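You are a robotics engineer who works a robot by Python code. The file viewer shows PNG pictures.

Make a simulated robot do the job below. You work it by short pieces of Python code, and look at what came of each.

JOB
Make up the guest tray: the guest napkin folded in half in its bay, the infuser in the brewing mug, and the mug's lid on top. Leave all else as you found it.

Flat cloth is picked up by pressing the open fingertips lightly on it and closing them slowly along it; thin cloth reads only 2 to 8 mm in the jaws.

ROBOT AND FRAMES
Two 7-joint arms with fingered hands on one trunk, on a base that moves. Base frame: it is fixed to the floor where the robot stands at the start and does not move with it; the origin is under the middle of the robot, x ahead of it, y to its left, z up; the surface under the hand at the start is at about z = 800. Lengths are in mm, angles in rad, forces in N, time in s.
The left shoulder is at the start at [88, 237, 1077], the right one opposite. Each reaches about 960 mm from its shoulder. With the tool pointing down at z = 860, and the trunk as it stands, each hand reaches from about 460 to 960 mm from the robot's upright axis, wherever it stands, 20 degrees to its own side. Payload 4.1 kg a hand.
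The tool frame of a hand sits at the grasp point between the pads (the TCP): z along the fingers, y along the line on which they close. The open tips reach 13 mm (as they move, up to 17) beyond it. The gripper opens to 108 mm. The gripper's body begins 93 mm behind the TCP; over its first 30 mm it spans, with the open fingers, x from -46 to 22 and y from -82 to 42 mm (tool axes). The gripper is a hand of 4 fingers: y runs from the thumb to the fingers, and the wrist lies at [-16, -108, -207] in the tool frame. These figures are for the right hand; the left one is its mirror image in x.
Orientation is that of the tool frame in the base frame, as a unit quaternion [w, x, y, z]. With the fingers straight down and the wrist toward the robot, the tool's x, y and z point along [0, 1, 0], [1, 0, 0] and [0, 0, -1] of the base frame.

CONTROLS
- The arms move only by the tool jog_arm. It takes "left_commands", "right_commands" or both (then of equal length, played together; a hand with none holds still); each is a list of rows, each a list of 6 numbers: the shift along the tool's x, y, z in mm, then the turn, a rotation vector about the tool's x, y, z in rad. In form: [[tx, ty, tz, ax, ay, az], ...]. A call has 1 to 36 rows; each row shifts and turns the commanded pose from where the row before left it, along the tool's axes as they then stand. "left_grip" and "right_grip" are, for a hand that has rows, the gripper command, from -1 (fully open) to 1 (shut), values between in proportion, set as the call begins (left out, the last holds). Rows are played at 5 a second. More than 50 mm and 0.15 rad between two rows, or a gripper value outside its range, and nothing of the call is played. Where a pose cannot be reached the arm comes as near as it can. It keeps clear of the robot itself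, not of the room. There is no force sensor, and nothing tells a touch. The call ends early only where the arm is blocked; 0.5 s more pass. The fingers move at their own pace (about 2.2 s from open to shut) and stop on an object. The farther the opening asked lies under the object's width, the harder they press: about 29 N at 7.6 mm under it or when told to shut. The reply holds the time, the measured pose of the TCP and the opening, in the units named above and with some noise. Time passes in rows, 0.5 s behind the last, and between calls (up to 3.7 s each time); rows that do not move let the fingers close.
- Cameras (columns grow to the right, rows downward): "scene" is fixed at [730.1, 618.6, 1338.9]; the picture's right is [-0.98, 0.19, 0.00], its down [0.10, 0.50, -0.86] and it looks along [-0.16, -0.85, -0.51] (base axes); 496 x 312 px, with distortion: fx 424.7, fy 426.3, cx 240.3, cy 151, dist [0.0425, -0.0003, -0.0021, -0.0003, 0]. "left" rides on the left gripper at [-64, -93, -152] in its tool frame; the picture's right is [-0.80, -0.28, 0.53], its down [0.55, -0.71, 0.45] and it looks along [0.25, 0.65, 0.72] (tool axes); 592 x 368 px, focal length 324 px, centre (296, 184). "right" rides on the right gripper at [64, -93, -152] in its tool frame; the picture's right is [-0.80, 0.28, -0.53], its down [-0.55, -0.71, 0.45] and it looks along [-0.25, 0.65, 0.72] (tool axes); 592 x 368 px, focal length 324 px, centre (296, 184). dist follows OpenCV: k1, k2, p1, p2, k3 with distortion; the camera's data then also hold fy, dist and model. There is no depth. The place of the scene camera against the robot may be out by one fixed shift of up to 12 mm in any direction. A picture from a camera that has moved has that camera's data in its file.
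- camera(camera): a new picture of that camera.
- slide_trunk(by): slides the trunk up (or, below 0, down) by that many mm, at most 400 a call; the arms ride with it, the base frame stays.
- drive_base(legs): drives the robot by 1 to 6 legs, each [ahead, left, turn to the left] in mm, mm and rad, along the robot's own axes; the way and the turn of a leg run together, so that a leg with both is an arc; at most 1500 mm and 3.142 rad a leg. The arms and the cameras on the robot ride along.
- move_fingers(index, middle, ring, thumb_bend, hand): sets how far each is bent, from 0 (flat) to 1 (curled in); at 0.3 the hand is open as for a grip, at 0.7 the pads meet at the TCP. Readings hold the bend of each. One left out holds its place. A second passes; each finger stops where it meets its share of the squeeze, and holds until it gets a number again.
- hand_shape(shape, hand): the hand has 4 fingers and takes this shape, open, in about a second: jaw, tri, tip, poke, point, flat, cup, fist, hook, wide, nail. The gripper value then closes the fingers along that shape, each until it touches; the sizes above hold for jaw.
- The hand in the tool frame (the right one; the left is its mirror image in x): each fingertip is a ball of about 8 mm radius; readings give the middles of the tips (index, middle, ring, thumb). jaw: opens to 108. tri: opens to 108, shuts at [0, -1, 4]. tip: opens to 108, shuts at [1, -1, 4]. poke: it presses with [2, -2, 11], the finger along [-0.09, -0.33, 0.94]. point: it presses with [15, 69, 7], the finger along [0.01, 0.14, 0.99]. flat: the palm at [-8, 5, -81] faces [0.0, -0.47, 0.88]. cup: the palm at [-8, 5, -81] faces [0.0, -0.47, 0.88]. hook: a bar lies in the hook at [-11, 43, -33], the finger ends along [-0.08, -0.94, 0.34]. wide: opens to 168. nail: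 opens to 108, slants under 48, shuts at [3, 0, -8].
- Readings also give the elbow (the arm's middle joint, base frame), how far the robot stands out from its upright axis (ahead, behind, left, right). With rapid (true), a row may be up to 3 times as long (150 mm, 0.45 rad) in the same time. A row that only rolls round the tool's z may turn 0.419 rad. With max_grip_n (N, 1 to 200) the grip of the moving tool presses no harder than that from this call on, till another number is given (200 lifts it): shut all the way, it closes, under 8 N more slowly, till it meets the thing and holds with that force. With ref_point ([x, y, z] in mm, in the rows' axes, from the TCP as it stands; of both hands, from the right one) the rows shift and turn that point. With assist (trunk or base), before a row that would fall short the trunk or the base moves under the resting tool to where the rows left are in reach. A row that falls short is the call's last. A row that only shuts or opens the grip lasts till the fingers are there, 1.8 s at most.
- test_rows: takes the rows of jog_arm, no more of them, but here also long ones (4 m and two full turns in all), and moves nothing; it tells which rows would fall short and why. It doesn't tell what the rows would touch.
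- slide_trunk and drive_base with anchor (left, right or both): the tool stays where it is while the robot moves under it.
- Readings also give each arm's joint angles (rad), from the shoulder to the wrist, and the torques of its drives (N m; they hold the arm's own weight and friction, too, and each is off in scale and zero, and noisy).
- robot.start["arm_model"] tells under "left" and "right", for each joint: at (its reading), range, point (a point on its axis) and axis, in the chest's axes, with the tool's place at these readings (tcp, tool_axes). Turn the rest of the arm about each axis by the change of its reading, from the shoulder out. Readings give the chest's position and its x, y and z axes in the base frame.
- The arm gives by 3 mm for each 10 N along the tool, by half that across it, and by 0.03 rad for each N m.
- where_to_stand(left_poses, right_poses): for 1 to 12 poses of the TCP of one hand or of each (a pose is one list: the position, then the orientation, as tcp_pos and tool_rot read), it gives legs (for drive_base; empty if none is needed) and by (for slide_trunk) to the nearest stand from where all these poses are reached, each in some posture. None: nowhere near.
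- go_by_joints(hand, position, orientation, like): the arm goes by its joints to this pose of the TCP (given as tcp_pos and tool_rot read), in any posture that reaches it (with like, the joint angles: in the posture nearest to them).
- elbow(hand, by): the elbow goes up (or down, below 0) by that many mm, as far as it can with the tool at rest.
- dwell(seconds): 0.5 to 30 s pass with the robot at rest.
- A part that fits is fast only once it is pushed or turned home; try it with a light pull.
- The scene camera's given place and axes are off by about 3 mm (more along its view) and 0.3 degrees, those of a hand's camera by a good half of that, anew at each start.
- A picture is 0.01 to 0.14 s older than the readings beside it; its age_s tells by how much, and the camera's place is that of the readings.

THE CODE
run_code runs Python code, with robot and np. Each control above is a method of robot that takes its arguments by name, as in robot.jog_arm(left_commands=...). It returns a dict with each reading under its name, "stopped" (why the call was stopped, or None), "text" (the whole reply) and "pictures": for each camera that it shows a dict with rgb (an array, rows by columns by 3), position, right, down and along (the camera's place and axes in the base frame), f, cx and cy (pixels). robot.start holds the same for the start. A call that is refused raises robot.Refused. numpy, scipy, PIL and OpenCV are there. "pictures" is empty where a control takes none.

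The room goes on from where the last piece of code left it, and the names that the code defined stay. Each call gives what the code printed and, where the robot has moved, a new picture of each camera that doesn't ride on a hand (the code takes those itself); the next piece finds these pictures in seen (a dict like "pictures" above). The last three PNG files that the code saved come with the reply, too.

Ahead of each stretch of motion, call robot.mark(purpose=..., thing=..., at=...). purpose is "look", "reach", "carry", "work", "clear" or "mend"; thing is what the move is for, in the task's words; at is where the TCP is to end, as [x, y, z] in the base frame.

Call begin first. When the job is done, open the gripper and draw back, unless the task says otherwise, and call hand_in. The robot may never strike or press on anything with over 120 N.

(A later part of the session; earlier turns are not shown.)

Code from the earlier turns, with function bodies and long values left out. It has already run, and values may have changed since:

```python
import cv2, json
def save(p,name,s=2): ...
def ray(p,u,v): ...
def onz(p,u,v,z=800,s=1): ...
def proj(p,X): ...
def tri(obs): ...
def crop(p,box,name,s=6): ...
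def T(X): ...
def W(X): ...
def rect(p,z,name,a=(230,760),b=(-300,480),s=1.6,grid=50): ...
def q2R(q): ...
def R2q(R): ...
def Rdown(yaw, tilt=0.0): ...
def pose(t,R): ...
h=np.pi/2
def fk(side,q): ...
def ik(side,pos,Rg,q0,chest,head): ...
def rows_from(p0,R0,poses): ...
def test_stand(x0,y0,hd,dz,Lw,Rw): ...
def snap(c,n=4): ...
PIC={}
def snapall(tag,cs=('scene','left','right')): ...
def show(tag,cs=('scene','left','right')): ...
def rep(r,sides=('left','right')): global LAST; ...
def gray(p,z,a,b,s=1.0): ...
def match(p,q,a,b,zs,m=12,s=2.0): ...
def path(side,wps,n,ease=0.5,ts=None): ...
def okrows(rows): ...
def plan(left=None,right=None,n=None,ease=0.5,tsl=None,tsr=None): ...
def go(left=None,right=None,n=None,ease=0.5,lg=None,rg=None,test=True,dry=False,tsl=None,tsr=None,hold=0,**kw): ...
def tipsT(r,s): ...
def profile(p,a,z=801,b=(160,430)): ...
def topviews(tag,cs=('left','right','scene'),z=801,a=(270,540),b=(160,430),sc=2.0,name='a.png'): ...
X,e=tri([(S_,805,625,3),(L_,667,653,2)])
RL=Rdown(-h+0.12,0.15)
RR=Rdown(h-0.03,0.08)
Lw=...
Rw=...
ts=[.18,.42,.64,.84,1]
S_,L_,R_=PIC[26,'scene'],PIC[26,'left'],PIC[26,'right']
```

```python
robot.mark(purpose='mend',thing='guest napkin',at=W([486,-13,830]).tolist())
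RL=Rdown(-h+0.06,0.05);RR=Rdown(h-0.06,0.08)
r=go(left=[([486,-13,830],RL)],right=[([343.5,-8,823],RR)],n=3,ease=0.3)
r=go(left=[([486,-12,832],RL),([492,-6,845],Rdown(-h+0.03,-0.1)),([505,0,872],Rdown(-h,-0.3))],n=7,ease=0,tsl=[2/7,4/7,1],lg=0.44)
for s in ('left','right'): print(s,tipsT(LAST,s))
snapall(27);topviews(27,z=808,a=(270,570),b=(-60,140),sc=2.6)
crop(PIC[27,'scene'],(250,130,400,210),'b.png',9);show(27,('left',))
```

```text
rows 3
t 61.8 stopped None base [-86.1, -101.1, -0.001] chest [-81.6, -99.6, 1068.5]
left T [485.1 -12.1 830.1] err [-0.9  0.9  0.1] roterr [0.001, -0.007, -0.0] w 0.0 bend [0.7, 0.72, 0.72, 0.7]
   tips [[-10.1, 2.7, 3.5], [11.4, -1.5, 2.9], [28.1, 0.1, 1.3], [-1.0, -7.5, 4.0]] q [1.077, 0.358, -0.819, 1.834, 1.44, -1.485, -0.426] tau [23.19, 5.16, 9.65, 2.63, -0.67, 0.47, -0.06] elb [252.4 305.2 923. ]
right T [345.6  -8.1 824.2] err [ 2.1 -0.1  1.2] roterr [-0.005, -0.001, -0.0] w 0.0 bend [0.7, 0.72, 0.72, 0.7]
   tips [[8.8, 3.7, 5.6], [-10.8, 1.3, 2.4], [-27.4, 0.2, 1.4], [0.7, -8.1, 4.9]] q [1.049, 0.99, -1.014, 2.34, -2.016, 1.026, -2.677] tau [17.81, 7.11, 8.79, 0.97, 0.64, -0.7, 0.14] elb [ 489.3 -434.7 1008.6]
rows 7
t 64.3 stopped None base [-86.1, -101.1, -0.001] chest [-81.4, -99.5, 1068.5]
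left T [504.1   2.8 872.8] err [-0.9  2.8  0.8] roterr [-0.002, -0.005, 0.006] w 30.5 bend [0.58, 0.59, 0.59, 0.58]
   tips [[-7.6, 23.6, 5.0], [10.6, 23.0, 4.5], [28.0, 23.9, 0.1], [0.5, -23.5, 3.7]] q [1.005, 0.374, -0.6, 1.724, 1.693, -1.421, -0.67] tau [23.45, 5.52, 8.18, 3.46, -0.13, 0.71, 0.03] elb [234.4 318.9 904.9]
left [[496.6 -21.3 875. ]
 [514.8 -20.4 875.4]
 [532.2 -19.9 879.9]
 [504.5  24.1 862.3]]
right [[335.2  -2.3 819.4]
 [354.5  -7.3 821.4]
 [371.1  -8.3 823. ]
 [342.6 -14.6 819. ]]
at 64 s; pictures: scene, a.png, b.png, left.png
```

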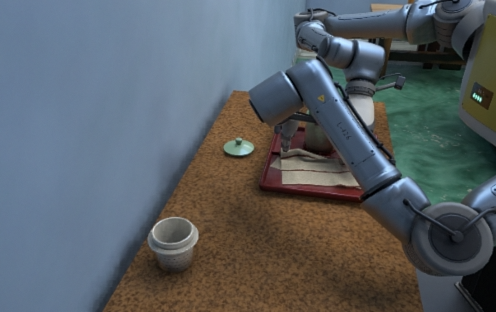

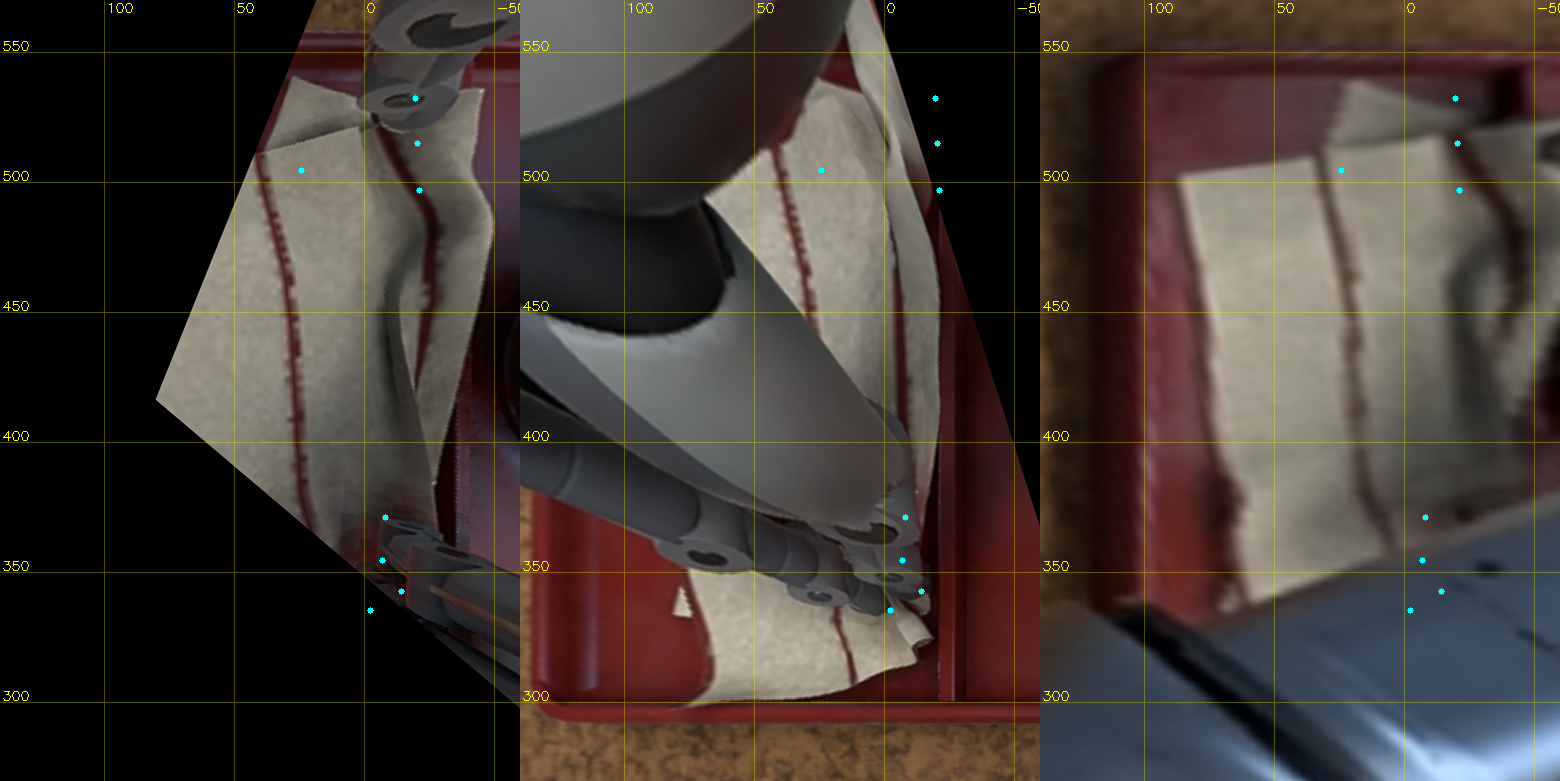

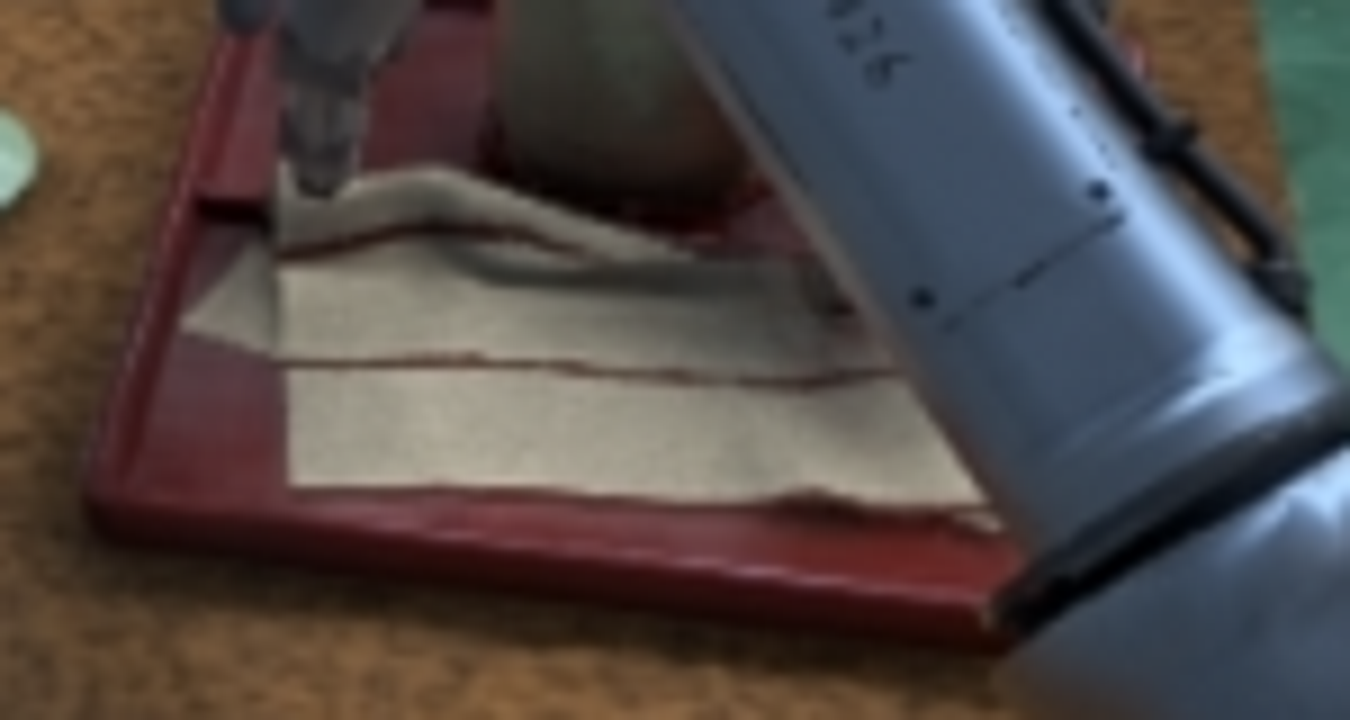

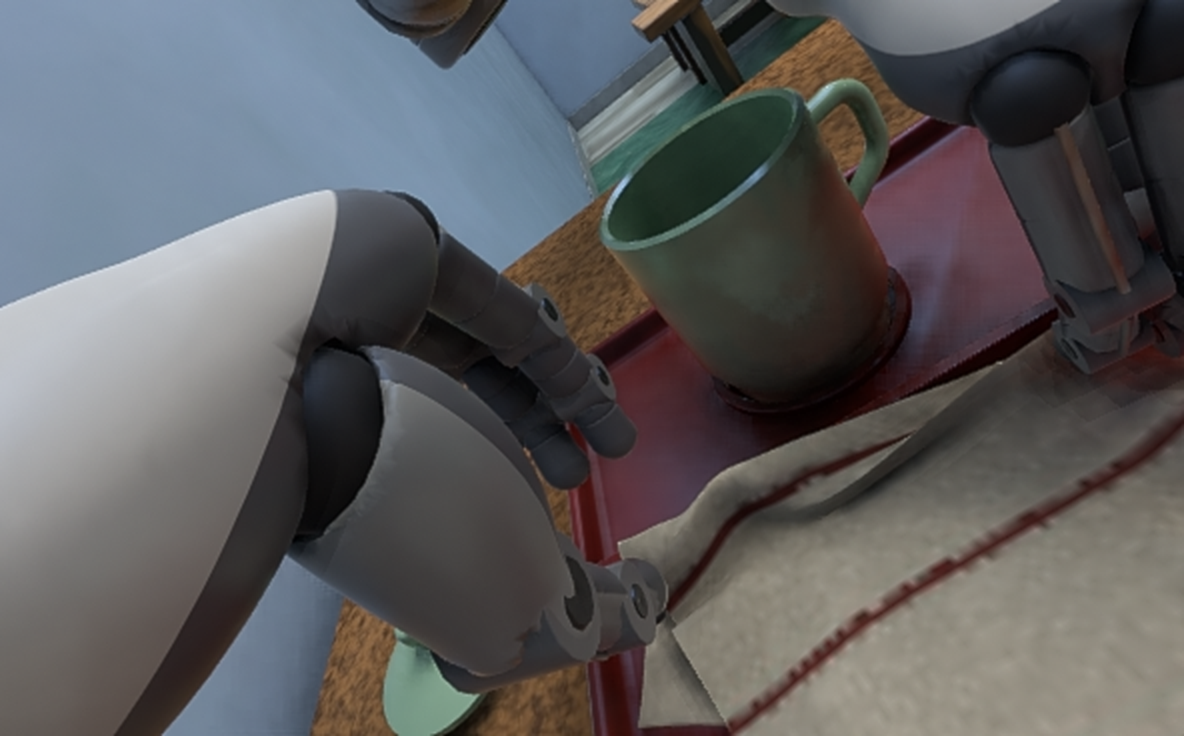

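```python
robot.mark(purpose='mend',thing='guest napkin',at=W([526,-4,830]).tolist())
r=robot.elbow(hand='left',by=80);rep(r,('left',))
def bytip(t,R,tip): return (T(W(t)-R@np.array(tip)),R)
TH45=[3.0,-30.5,3.0]
Ra=Rdown(-h+0.05,-0.42)
r=go(left=[bytip([526,20.5,838],Ra,TH45),bytip([528,20,812.5],Ra,TH45)],n=7,ease=0.7,tsl=[.5,1],lg=0.17)
for s in ('left',): print(s,tipsT(LAST,s))
snapall(28);topviews(28,z=808,a=(270,570),b=(-60,140),sc=2.6)
crop(PIC[28,'scene'],(250,130,400,210),'b.png',9);show(28,('left',))
```

```text
t 65.4 stopped None base [-86.2, -101.1, -0.001] chest [-80.5, -99.2, 1069.7]
left T [502.5   0.2 870.9] err [-2.5  0.2 -1.1] roterr [0.001, -0.001, 0.001] w 30.1 bend [0.58, 0.59, 0.59, 0.58]
   tips [[-7.6, 23.6, 5.0], [10.6, 23.0, 4.5], [28.0, 23.9, 0.1], [1.2, -23.3, 3.6]] q [1.183, 0.553, -0.892, 1.717, 1.927, -1.138, -0.74] tau [24.34, 7.59, 10.84, 1.61, -0.12, 0.46, -0.09] elb [239.2 362.1 982.6]
rows 7
t 67.5 stopped None base [-86.1, -101.1, -0.001] chest [-82.1, -99.8, 1068.5]
left T [524.6  -4.9 832.6] err [-1.9  1.9  4.9] roterr [0.001, -0.001, 0.005] w 43.9 bend [0.53, 0.53, 0.53, 0.54]
   tips [[-7.7, 29.2, 4.2], [9.7, 30.6, 4.8], [27.1, 31.0, 1.3], [2.2, -28.1, 1.9]] q [1.1, 0.496, -0.876, 1.595, 1.958, -1.087, -0.86] tau [20.71, 5.31, 5.69, 2.13, -0.45, -0.1, -0.18] elb [236.3 347.1 947.2]
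left [[518.5 -33.6 840.8]
 [535.9 -34.2 840.5]
 [553.3 -32.3 843.5]
 [525.3  20.1 819.4]]
at 68 s; pictures: scene, a.png, b.png, left.png
```

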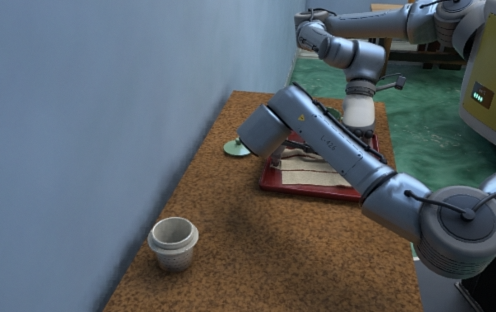

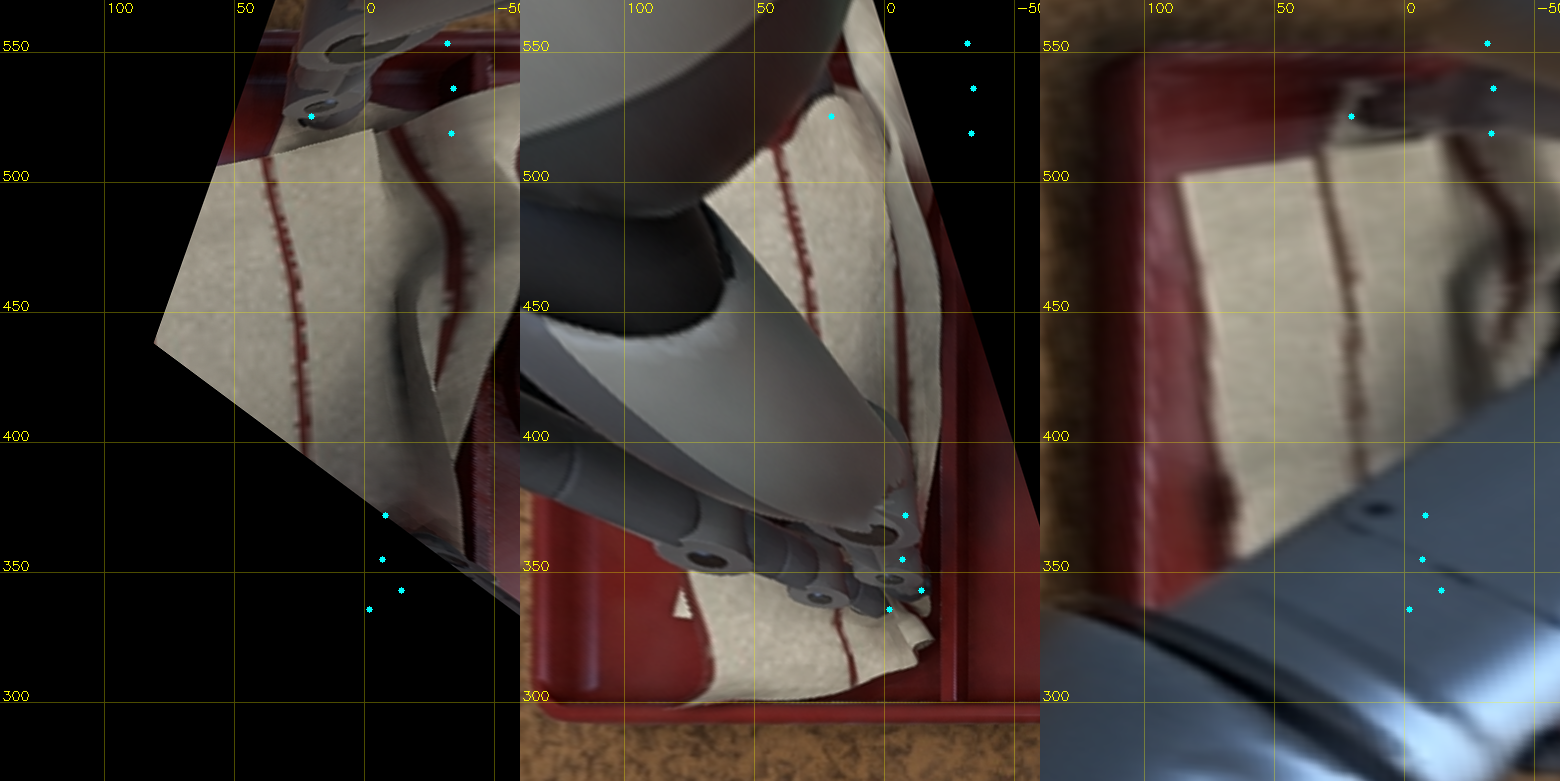

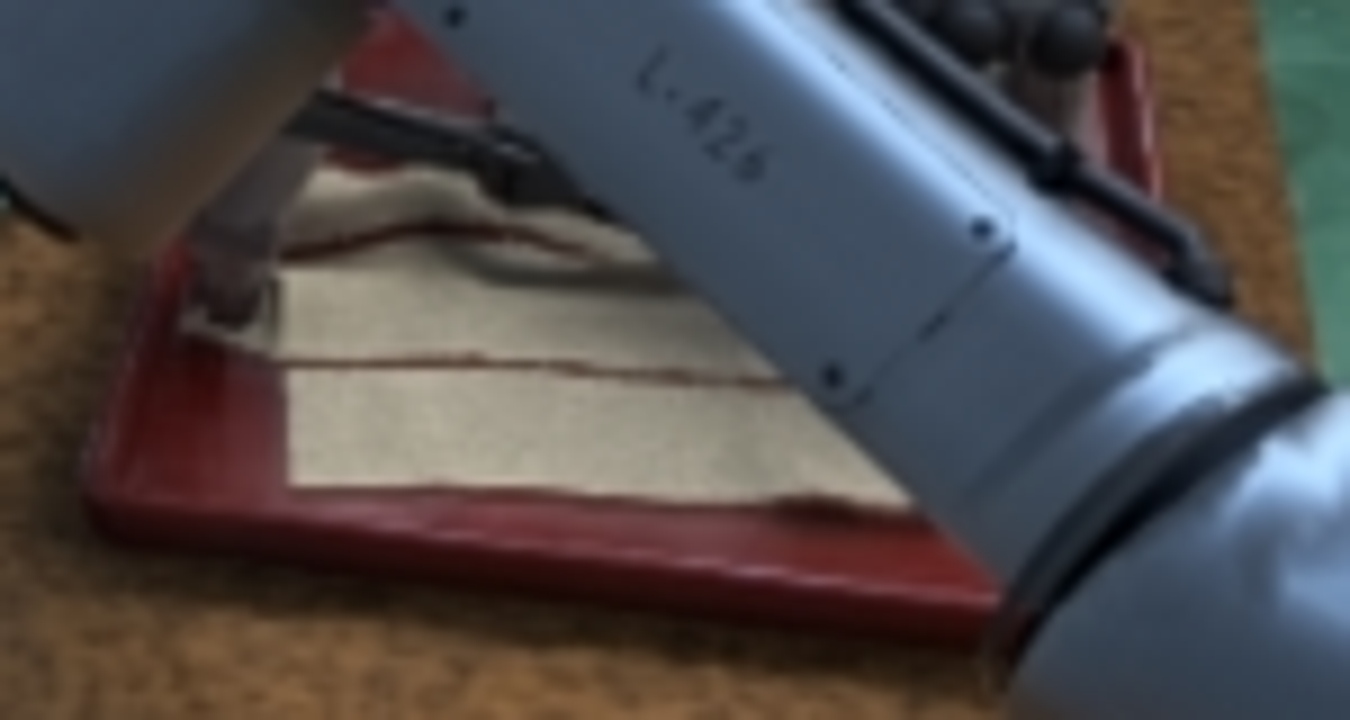

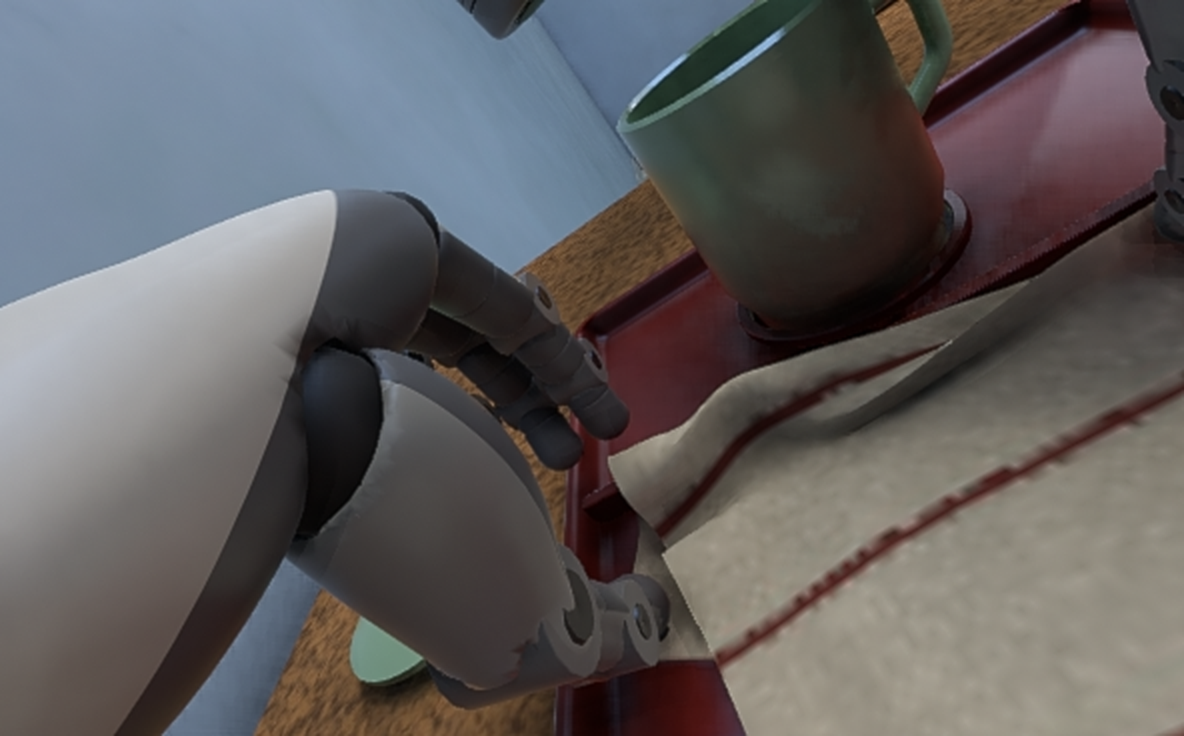

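```python
robot.mark(purpose='mend',thing='guest napkin',at=W([520,26,828]).tolist())
r=go(left=[bytip([526.5,34,814],Rdown(-h+0.08,-0.39),TH45),bytip([522.5,50,814],Rdown(-h+0.12,-0.35),TH45)],n=6,ease=0.2)
for s in ('left',): print(s,tipsT(LAST,s))
snapall(29);topviews(29,z=810,a=(270,570),b=(-60,140),sc=2.6)
show(29,('left','right'))
```

```text
rows 6
t 69.4 stopped None base [-86.1, -101.1, -0.001] chest [-82.1, -101.0, 1068.7]
left T [521.5  21.6 832. ] err [-1.7 -0.6  4.7] roterr [-0.001, -0.003, 0.001] w 44.6 bend [0.53, 0.53, 0.53, 0.54]
   tips [[-7.7, 29.2, 4.2], [9.7, 30.6, 4.8], [27.1, 31.0, 1.3], [1.3, -28.9, 3.2]] q [1.108, 0.557, -0.899, 1.648, 1.911, -1.075, -0.768] tau [19.78, 10.56, 5.75, 0.24, -1.22, -1.1, -0.18] elb [222.4 367.9 961.4]
left [[517.4  -7.9 838.3]
 [534.8  -7.5 837.6]
 [552.1  -4.7 840.3]
 [519.3  47.6 819.1]]
at 69 s; pictures: scene, a.png, left.png, right.png
```

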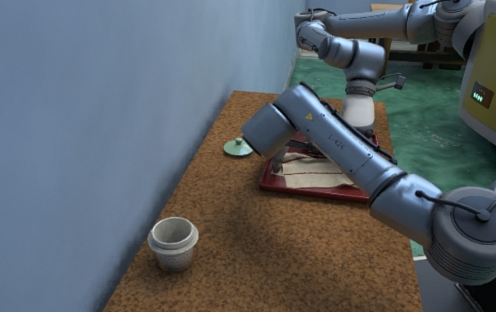

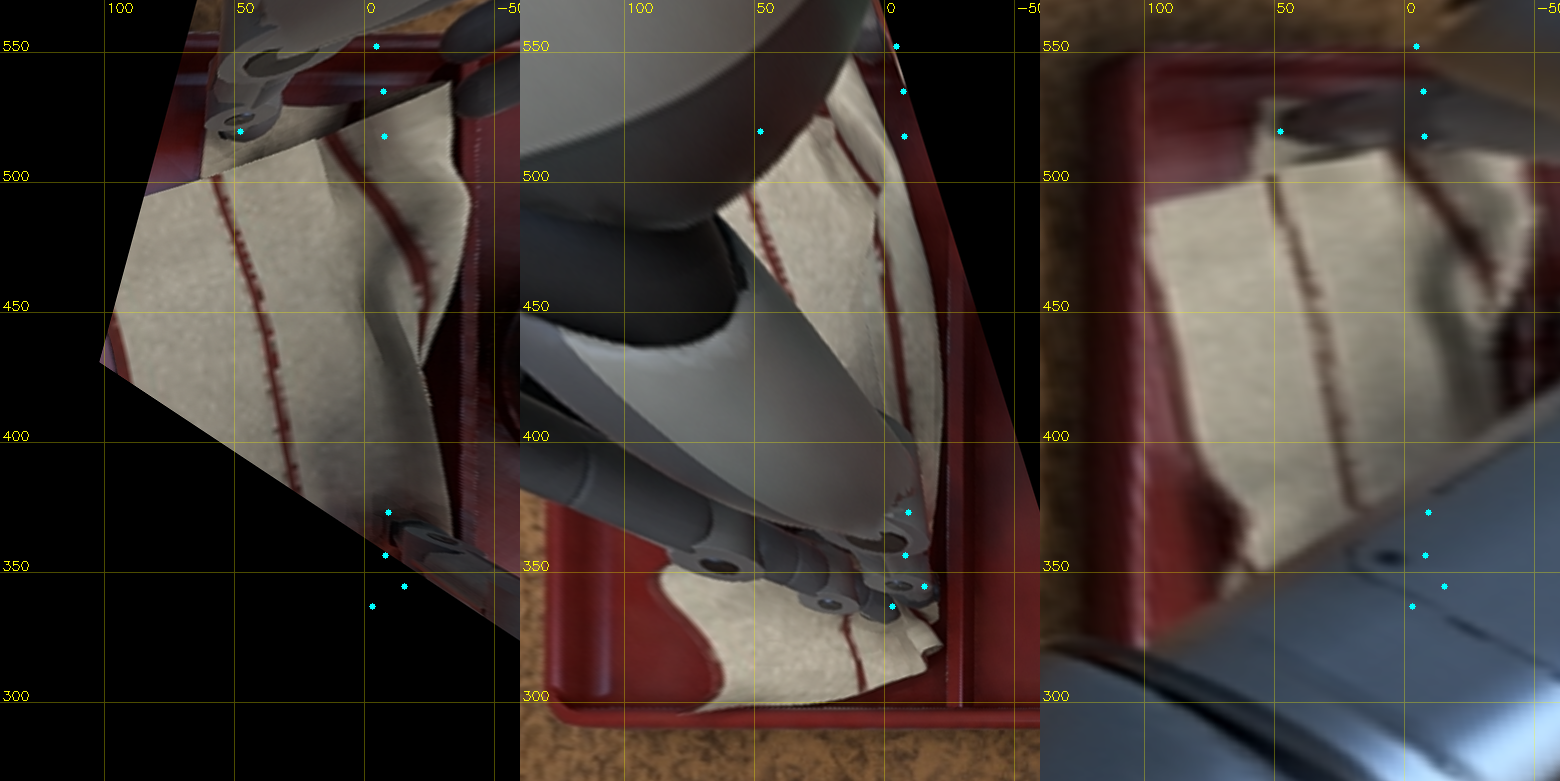

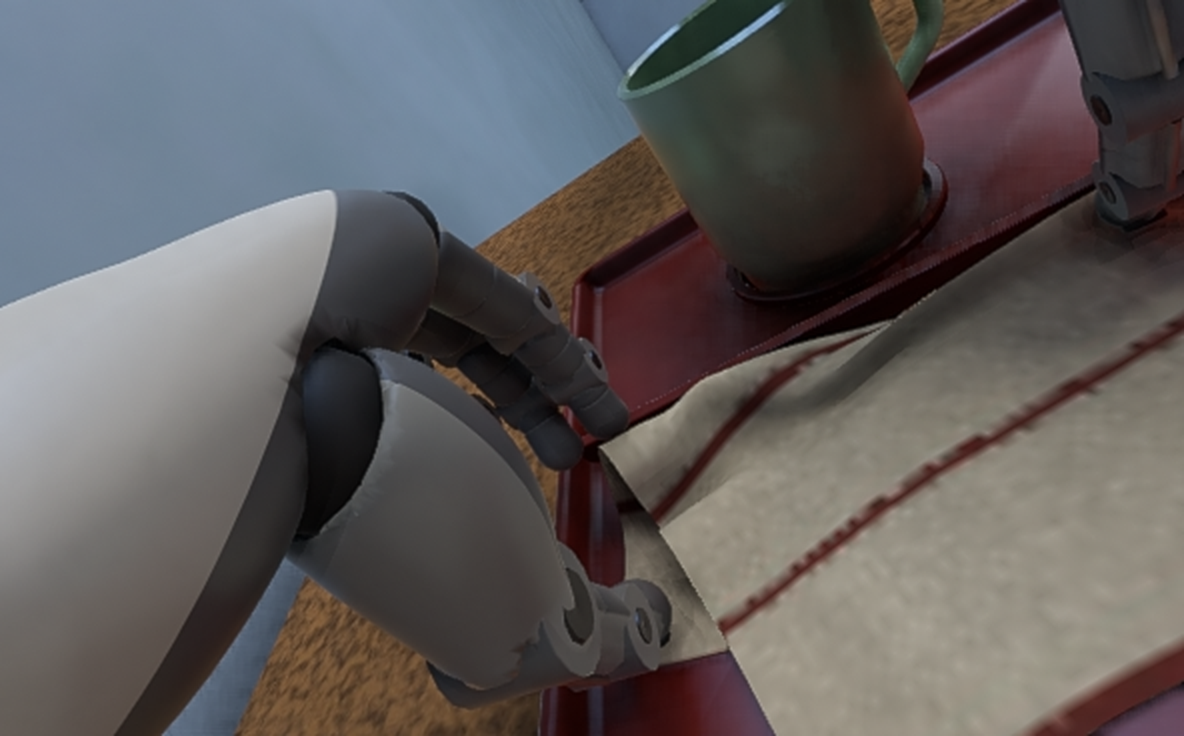

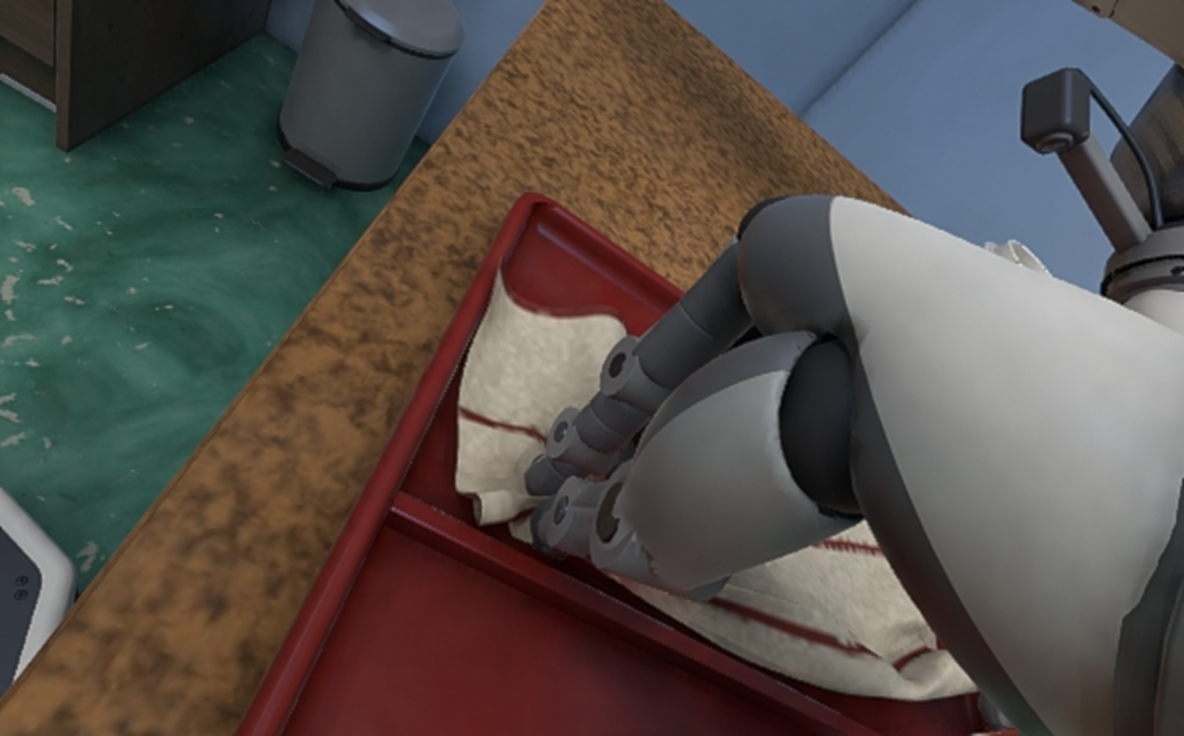

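```python
def shift(p,q,box):
    x0,y0,x1,y1=box;g=lambda im:cv2.resize(im.astype(np.float32)[...,0]-im.astype(np.float32)[...,1],None,fx=4,fy=4,interpolation=cv2.INTER_CUBIC)
    a=g(p['rgb'][y0:y1,x0:x1]);b=g(q['rgb'][y0-5:y1+5,x0-5:x1+5]);c=cv2.matchTemplate(b,a,cv2.TM_CCOEFF_NORMED);i,j=np.unravel_index(c.argmax(),c.shape);return (j/4-5,i/4-5,round(float(c.max()),2))
print('tray shift px',shift(PIC[2,'scene'],PIC[29,'scene'],(255,183,285,198)),shift(PIC[2,'scene'],PIC[29,'scene'],(300,193,350,205)))
robot.mark(purpose='mend',thing='guest napkin',at=W([512,42,828]).tolist())
r=go(left=[bytip([519,60,815.5],Rdown(-h+0.15,-0.33),TH45),bytip([514.5,71,815.5],Rdown(-h+0.17,-0.3),TH45)],n=6,ease=0.2)
for s in ('left',): print(s,tipsT(LAST,s))
snapall(30);topviews(30,z=810,a=(270,570),b=(-60,140),sc=2.6)
show(30,('left','right'))
```

```text
tray shift px (np.float64(-5.0), np.float64(-1.0), 0.86) (np.float64(5.0), np.float64(1.25), 0.51)
rows 6
t 71.1 stopped None base [-86.1, -101.1, -0.001] chest [-81.9, -100.9, 1068.6]
left T [515.5  42.3 833.4] err [-1.2 -0.4  6. ] roterr [0.006, -0.002, -0.001] w 46.4 bend [0.53, 0.53, 0.53, 0.53]
   tips [[-7.7, 29.2, 4.2], [9.7, 30.6, 4.8], [27.1, 31.0, 1.3], [2.2, -33.2, 3.1]] q [1.112, 0.611, -0.915, 1.703, 1.871, -1.068, -0.691] tau [18.85, 9.78, 7.18, 0.47, -0.76, -0.74, -0.2] elb [217.5 380.5 965.5]
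left [[512.8  12.3 838.1]
 [530.2  13.6 837.1]
 [547.4  17.1 839.8]
 [512.1  73.1 820.8]]
at 71 s; pictures: scene, a.png, left.png, right.png
```

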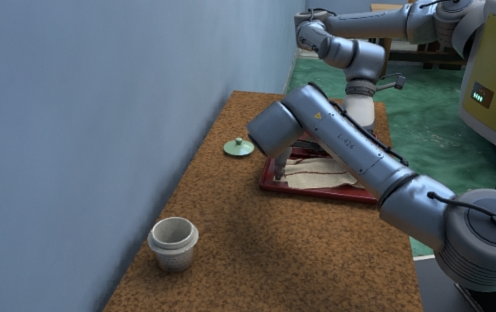

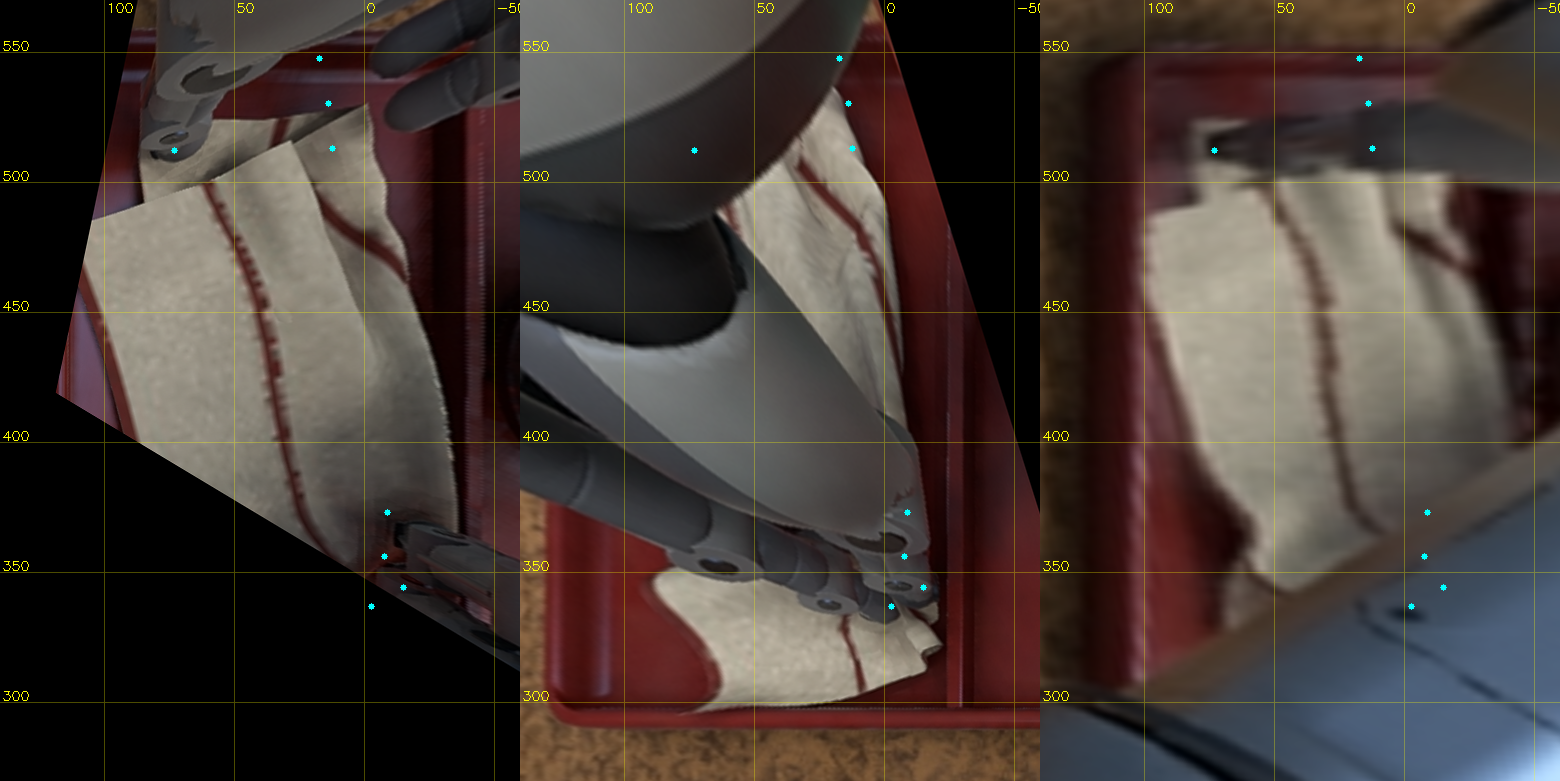

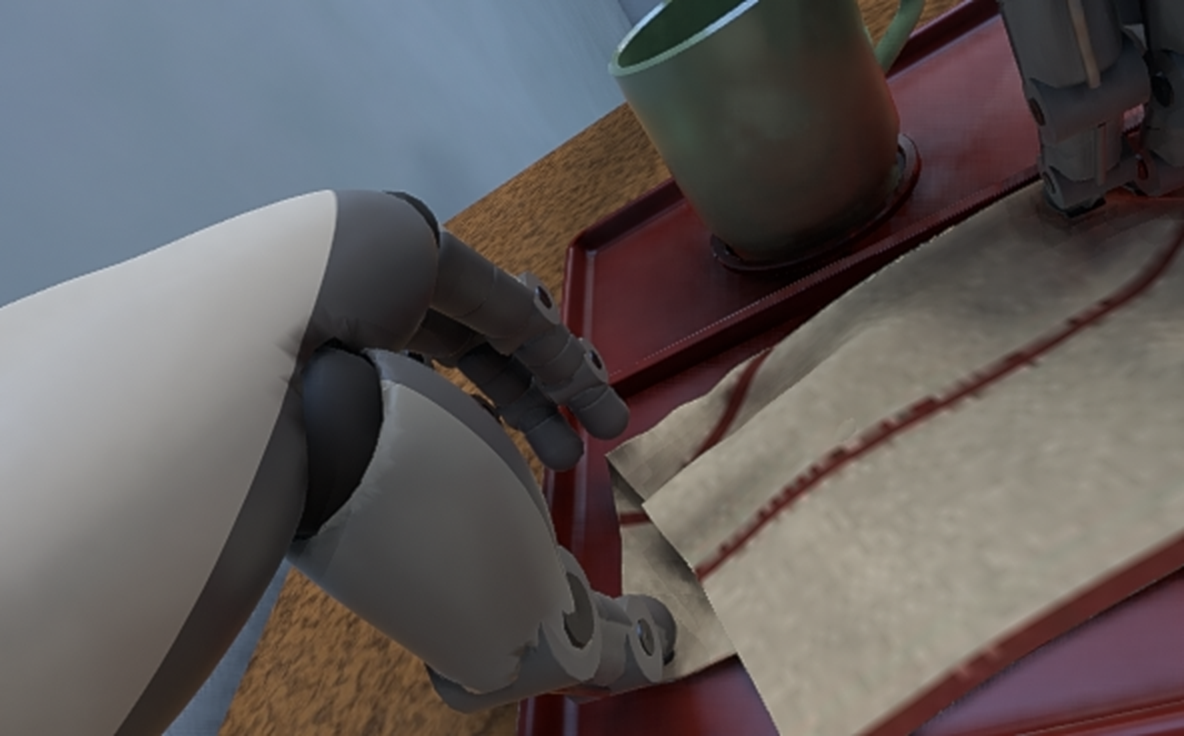

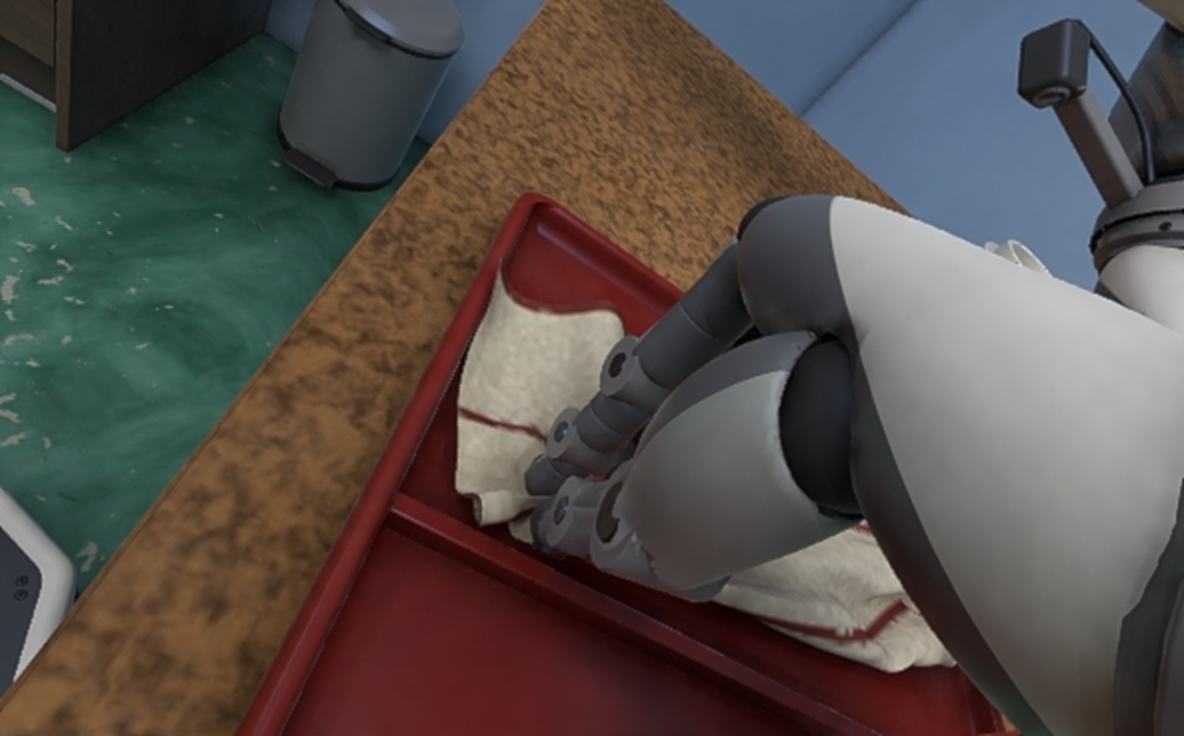

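```python
robot.mark(purpose='mend',thing='guest napkin',at=W([508,58,828]).tolist())
Ra=Rdown(-h+0.2,-0.26);TH45=[2.2,-31,3.0]
r=go(left=[bytip([514,71,836],Ra,TH45),bytip([484,92,837],Ra,TH45),bytip([477,93.5,817],Ra,TH45)],n=8,ease=0.3,tsl=[.25,.65,1])
print(tipsT(LAST,'left'))
snapall(31,('left','scene'));topviews(31,cs=('left','scene'),z=810,a=(270,570),b=(-60,140),sc=2.6,name='b.png');show(31,('left',))
```

```text
rows 8
t 73.2 stopped None base [-86.1, -101.1, -0.001] chest [-81.8, -99.6, 1067.7]
left T [481.   65.2 830.8] err [0.  0.7 3. ] roterr [-0.001, -0.005, 0.001] w 44.4 bend [0.53, 0.53, 0.53, 0.54]
   tips [[-7.7, 29.2, 4.2], [9.7, 30.6, 4.8], [27.1, 31.0, 1.3], [2.8, -30.1, 2.7]] q [1.082, 0.723, -0.934, 1.861, 1.838, -1.03, -0.6] tau [19.84, 7.95, 8.04, 1.98, -0.17, 0.18, 0.04] elb [186.4 413.6 975. ]
[[479.3  35.  834.5]
 [496.6  36.9 833.5]
 [513.7  40.8 836.1]
 [477.8  93.6 820.4]]
at 73 s; pictures: scene, b.png, left.png
```

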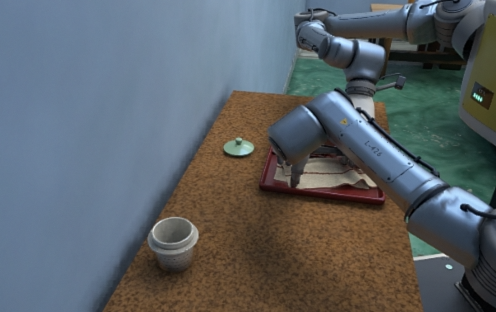

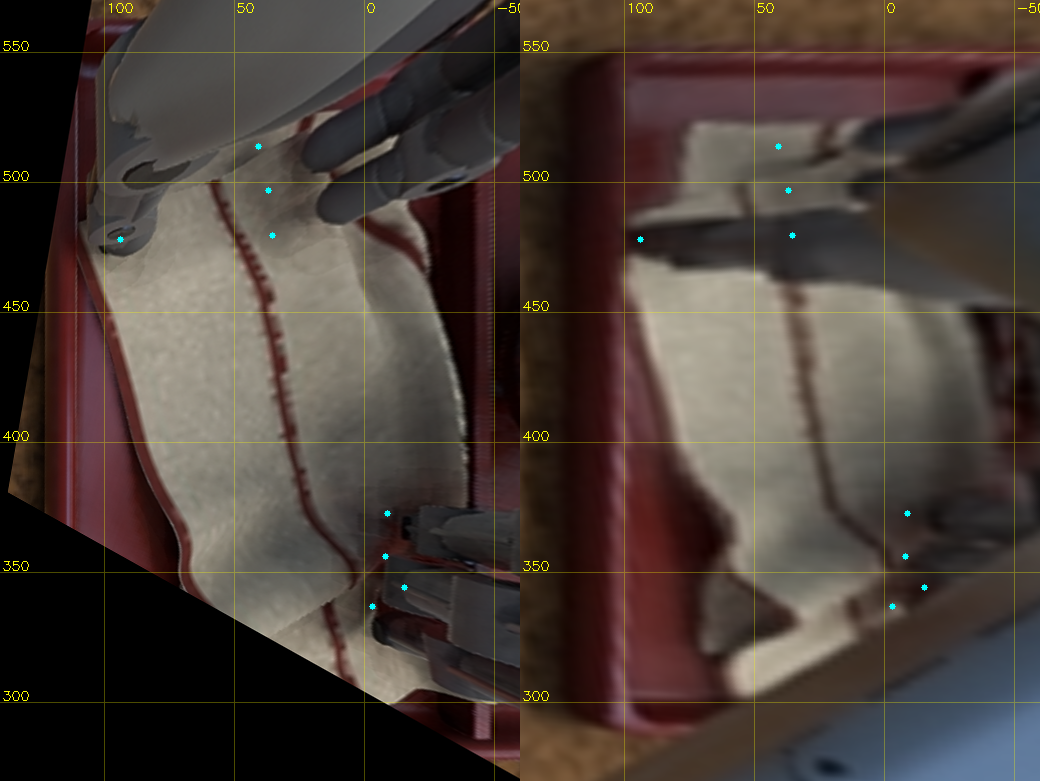

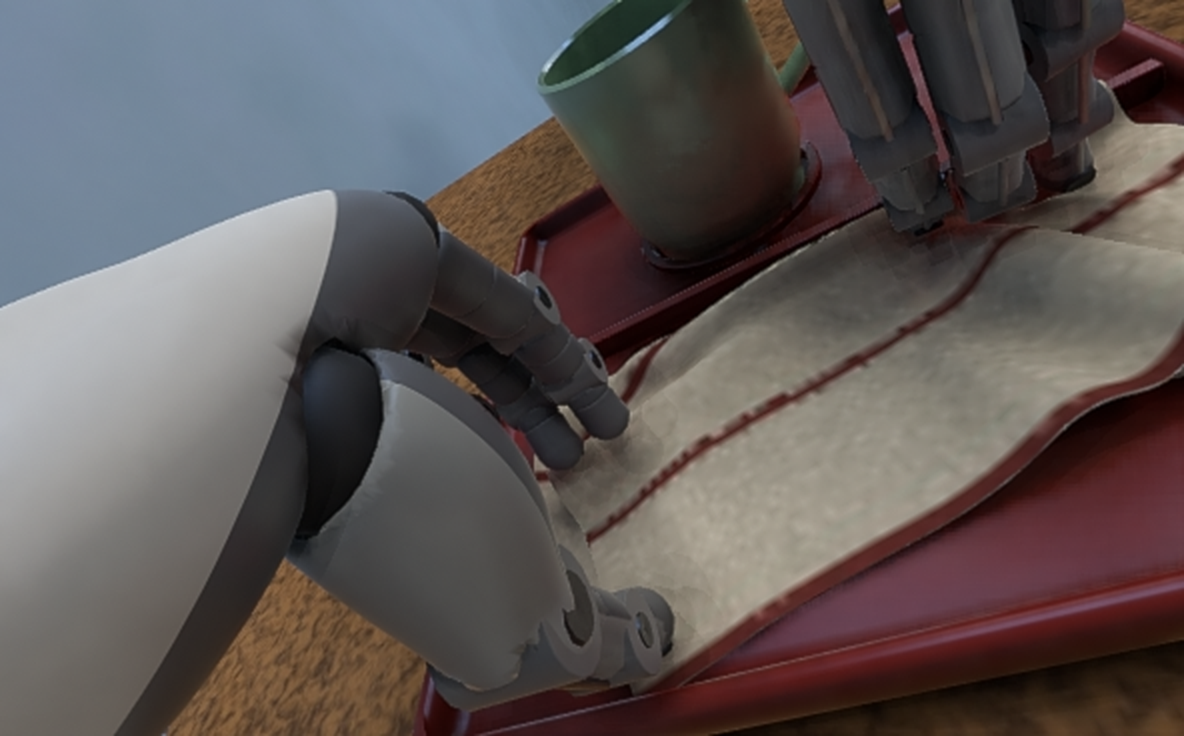

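```python
robot.mark(purpose='mend',thing='guest napkin',at=W([514,54,830]).tolist())
r=go(left=[bytip([495,90,817],Rdown(-h+0.12,-0.26),TH45),bytip([512,81,817],Rdown(-h+0.02,-0.26),TH45)],n=7,ease=0.3)
print(tipsT(LAST,'left'))
snapall(32);topviews(32,z=811,a=(270,570),b=(-60,140),sc=2.6);show(32,('left','right'))
```

```text
rows 7
t 75.1 stopped None base [-86.1, -101.1, -0.001] chest [-81.8, -99.8, 1067.6]
left T [508.6  52.3 829.1] err [-1.8  0.5  1.2] roterr [0.006, 0.002, 0.005] w 45.8 bend [0.53, 0.53, 0.53, 0.51]
   tips [[-7.7, 29.2, 4.2], [9.7, 30.6, 4.8], [27.1, 31.0, 1.3], [3.2, -31.5, 1.5]] q [1.134, 0.602, -0.913, 1.663, 1.929, -1.173, -0.84] tau [23.1, 8.43, 8.84, 1.56, -0.61, 0.46, -0.13] elb [218.9 379.6 970.4]
[[501.6  22.8 832.4]
 [519.   21.7 832.1]
 [536.4  22.6 835.5]
 [511.   82.5 819.7]]
at 75 s; pictures: scene, a.png, left.png, right.png
```

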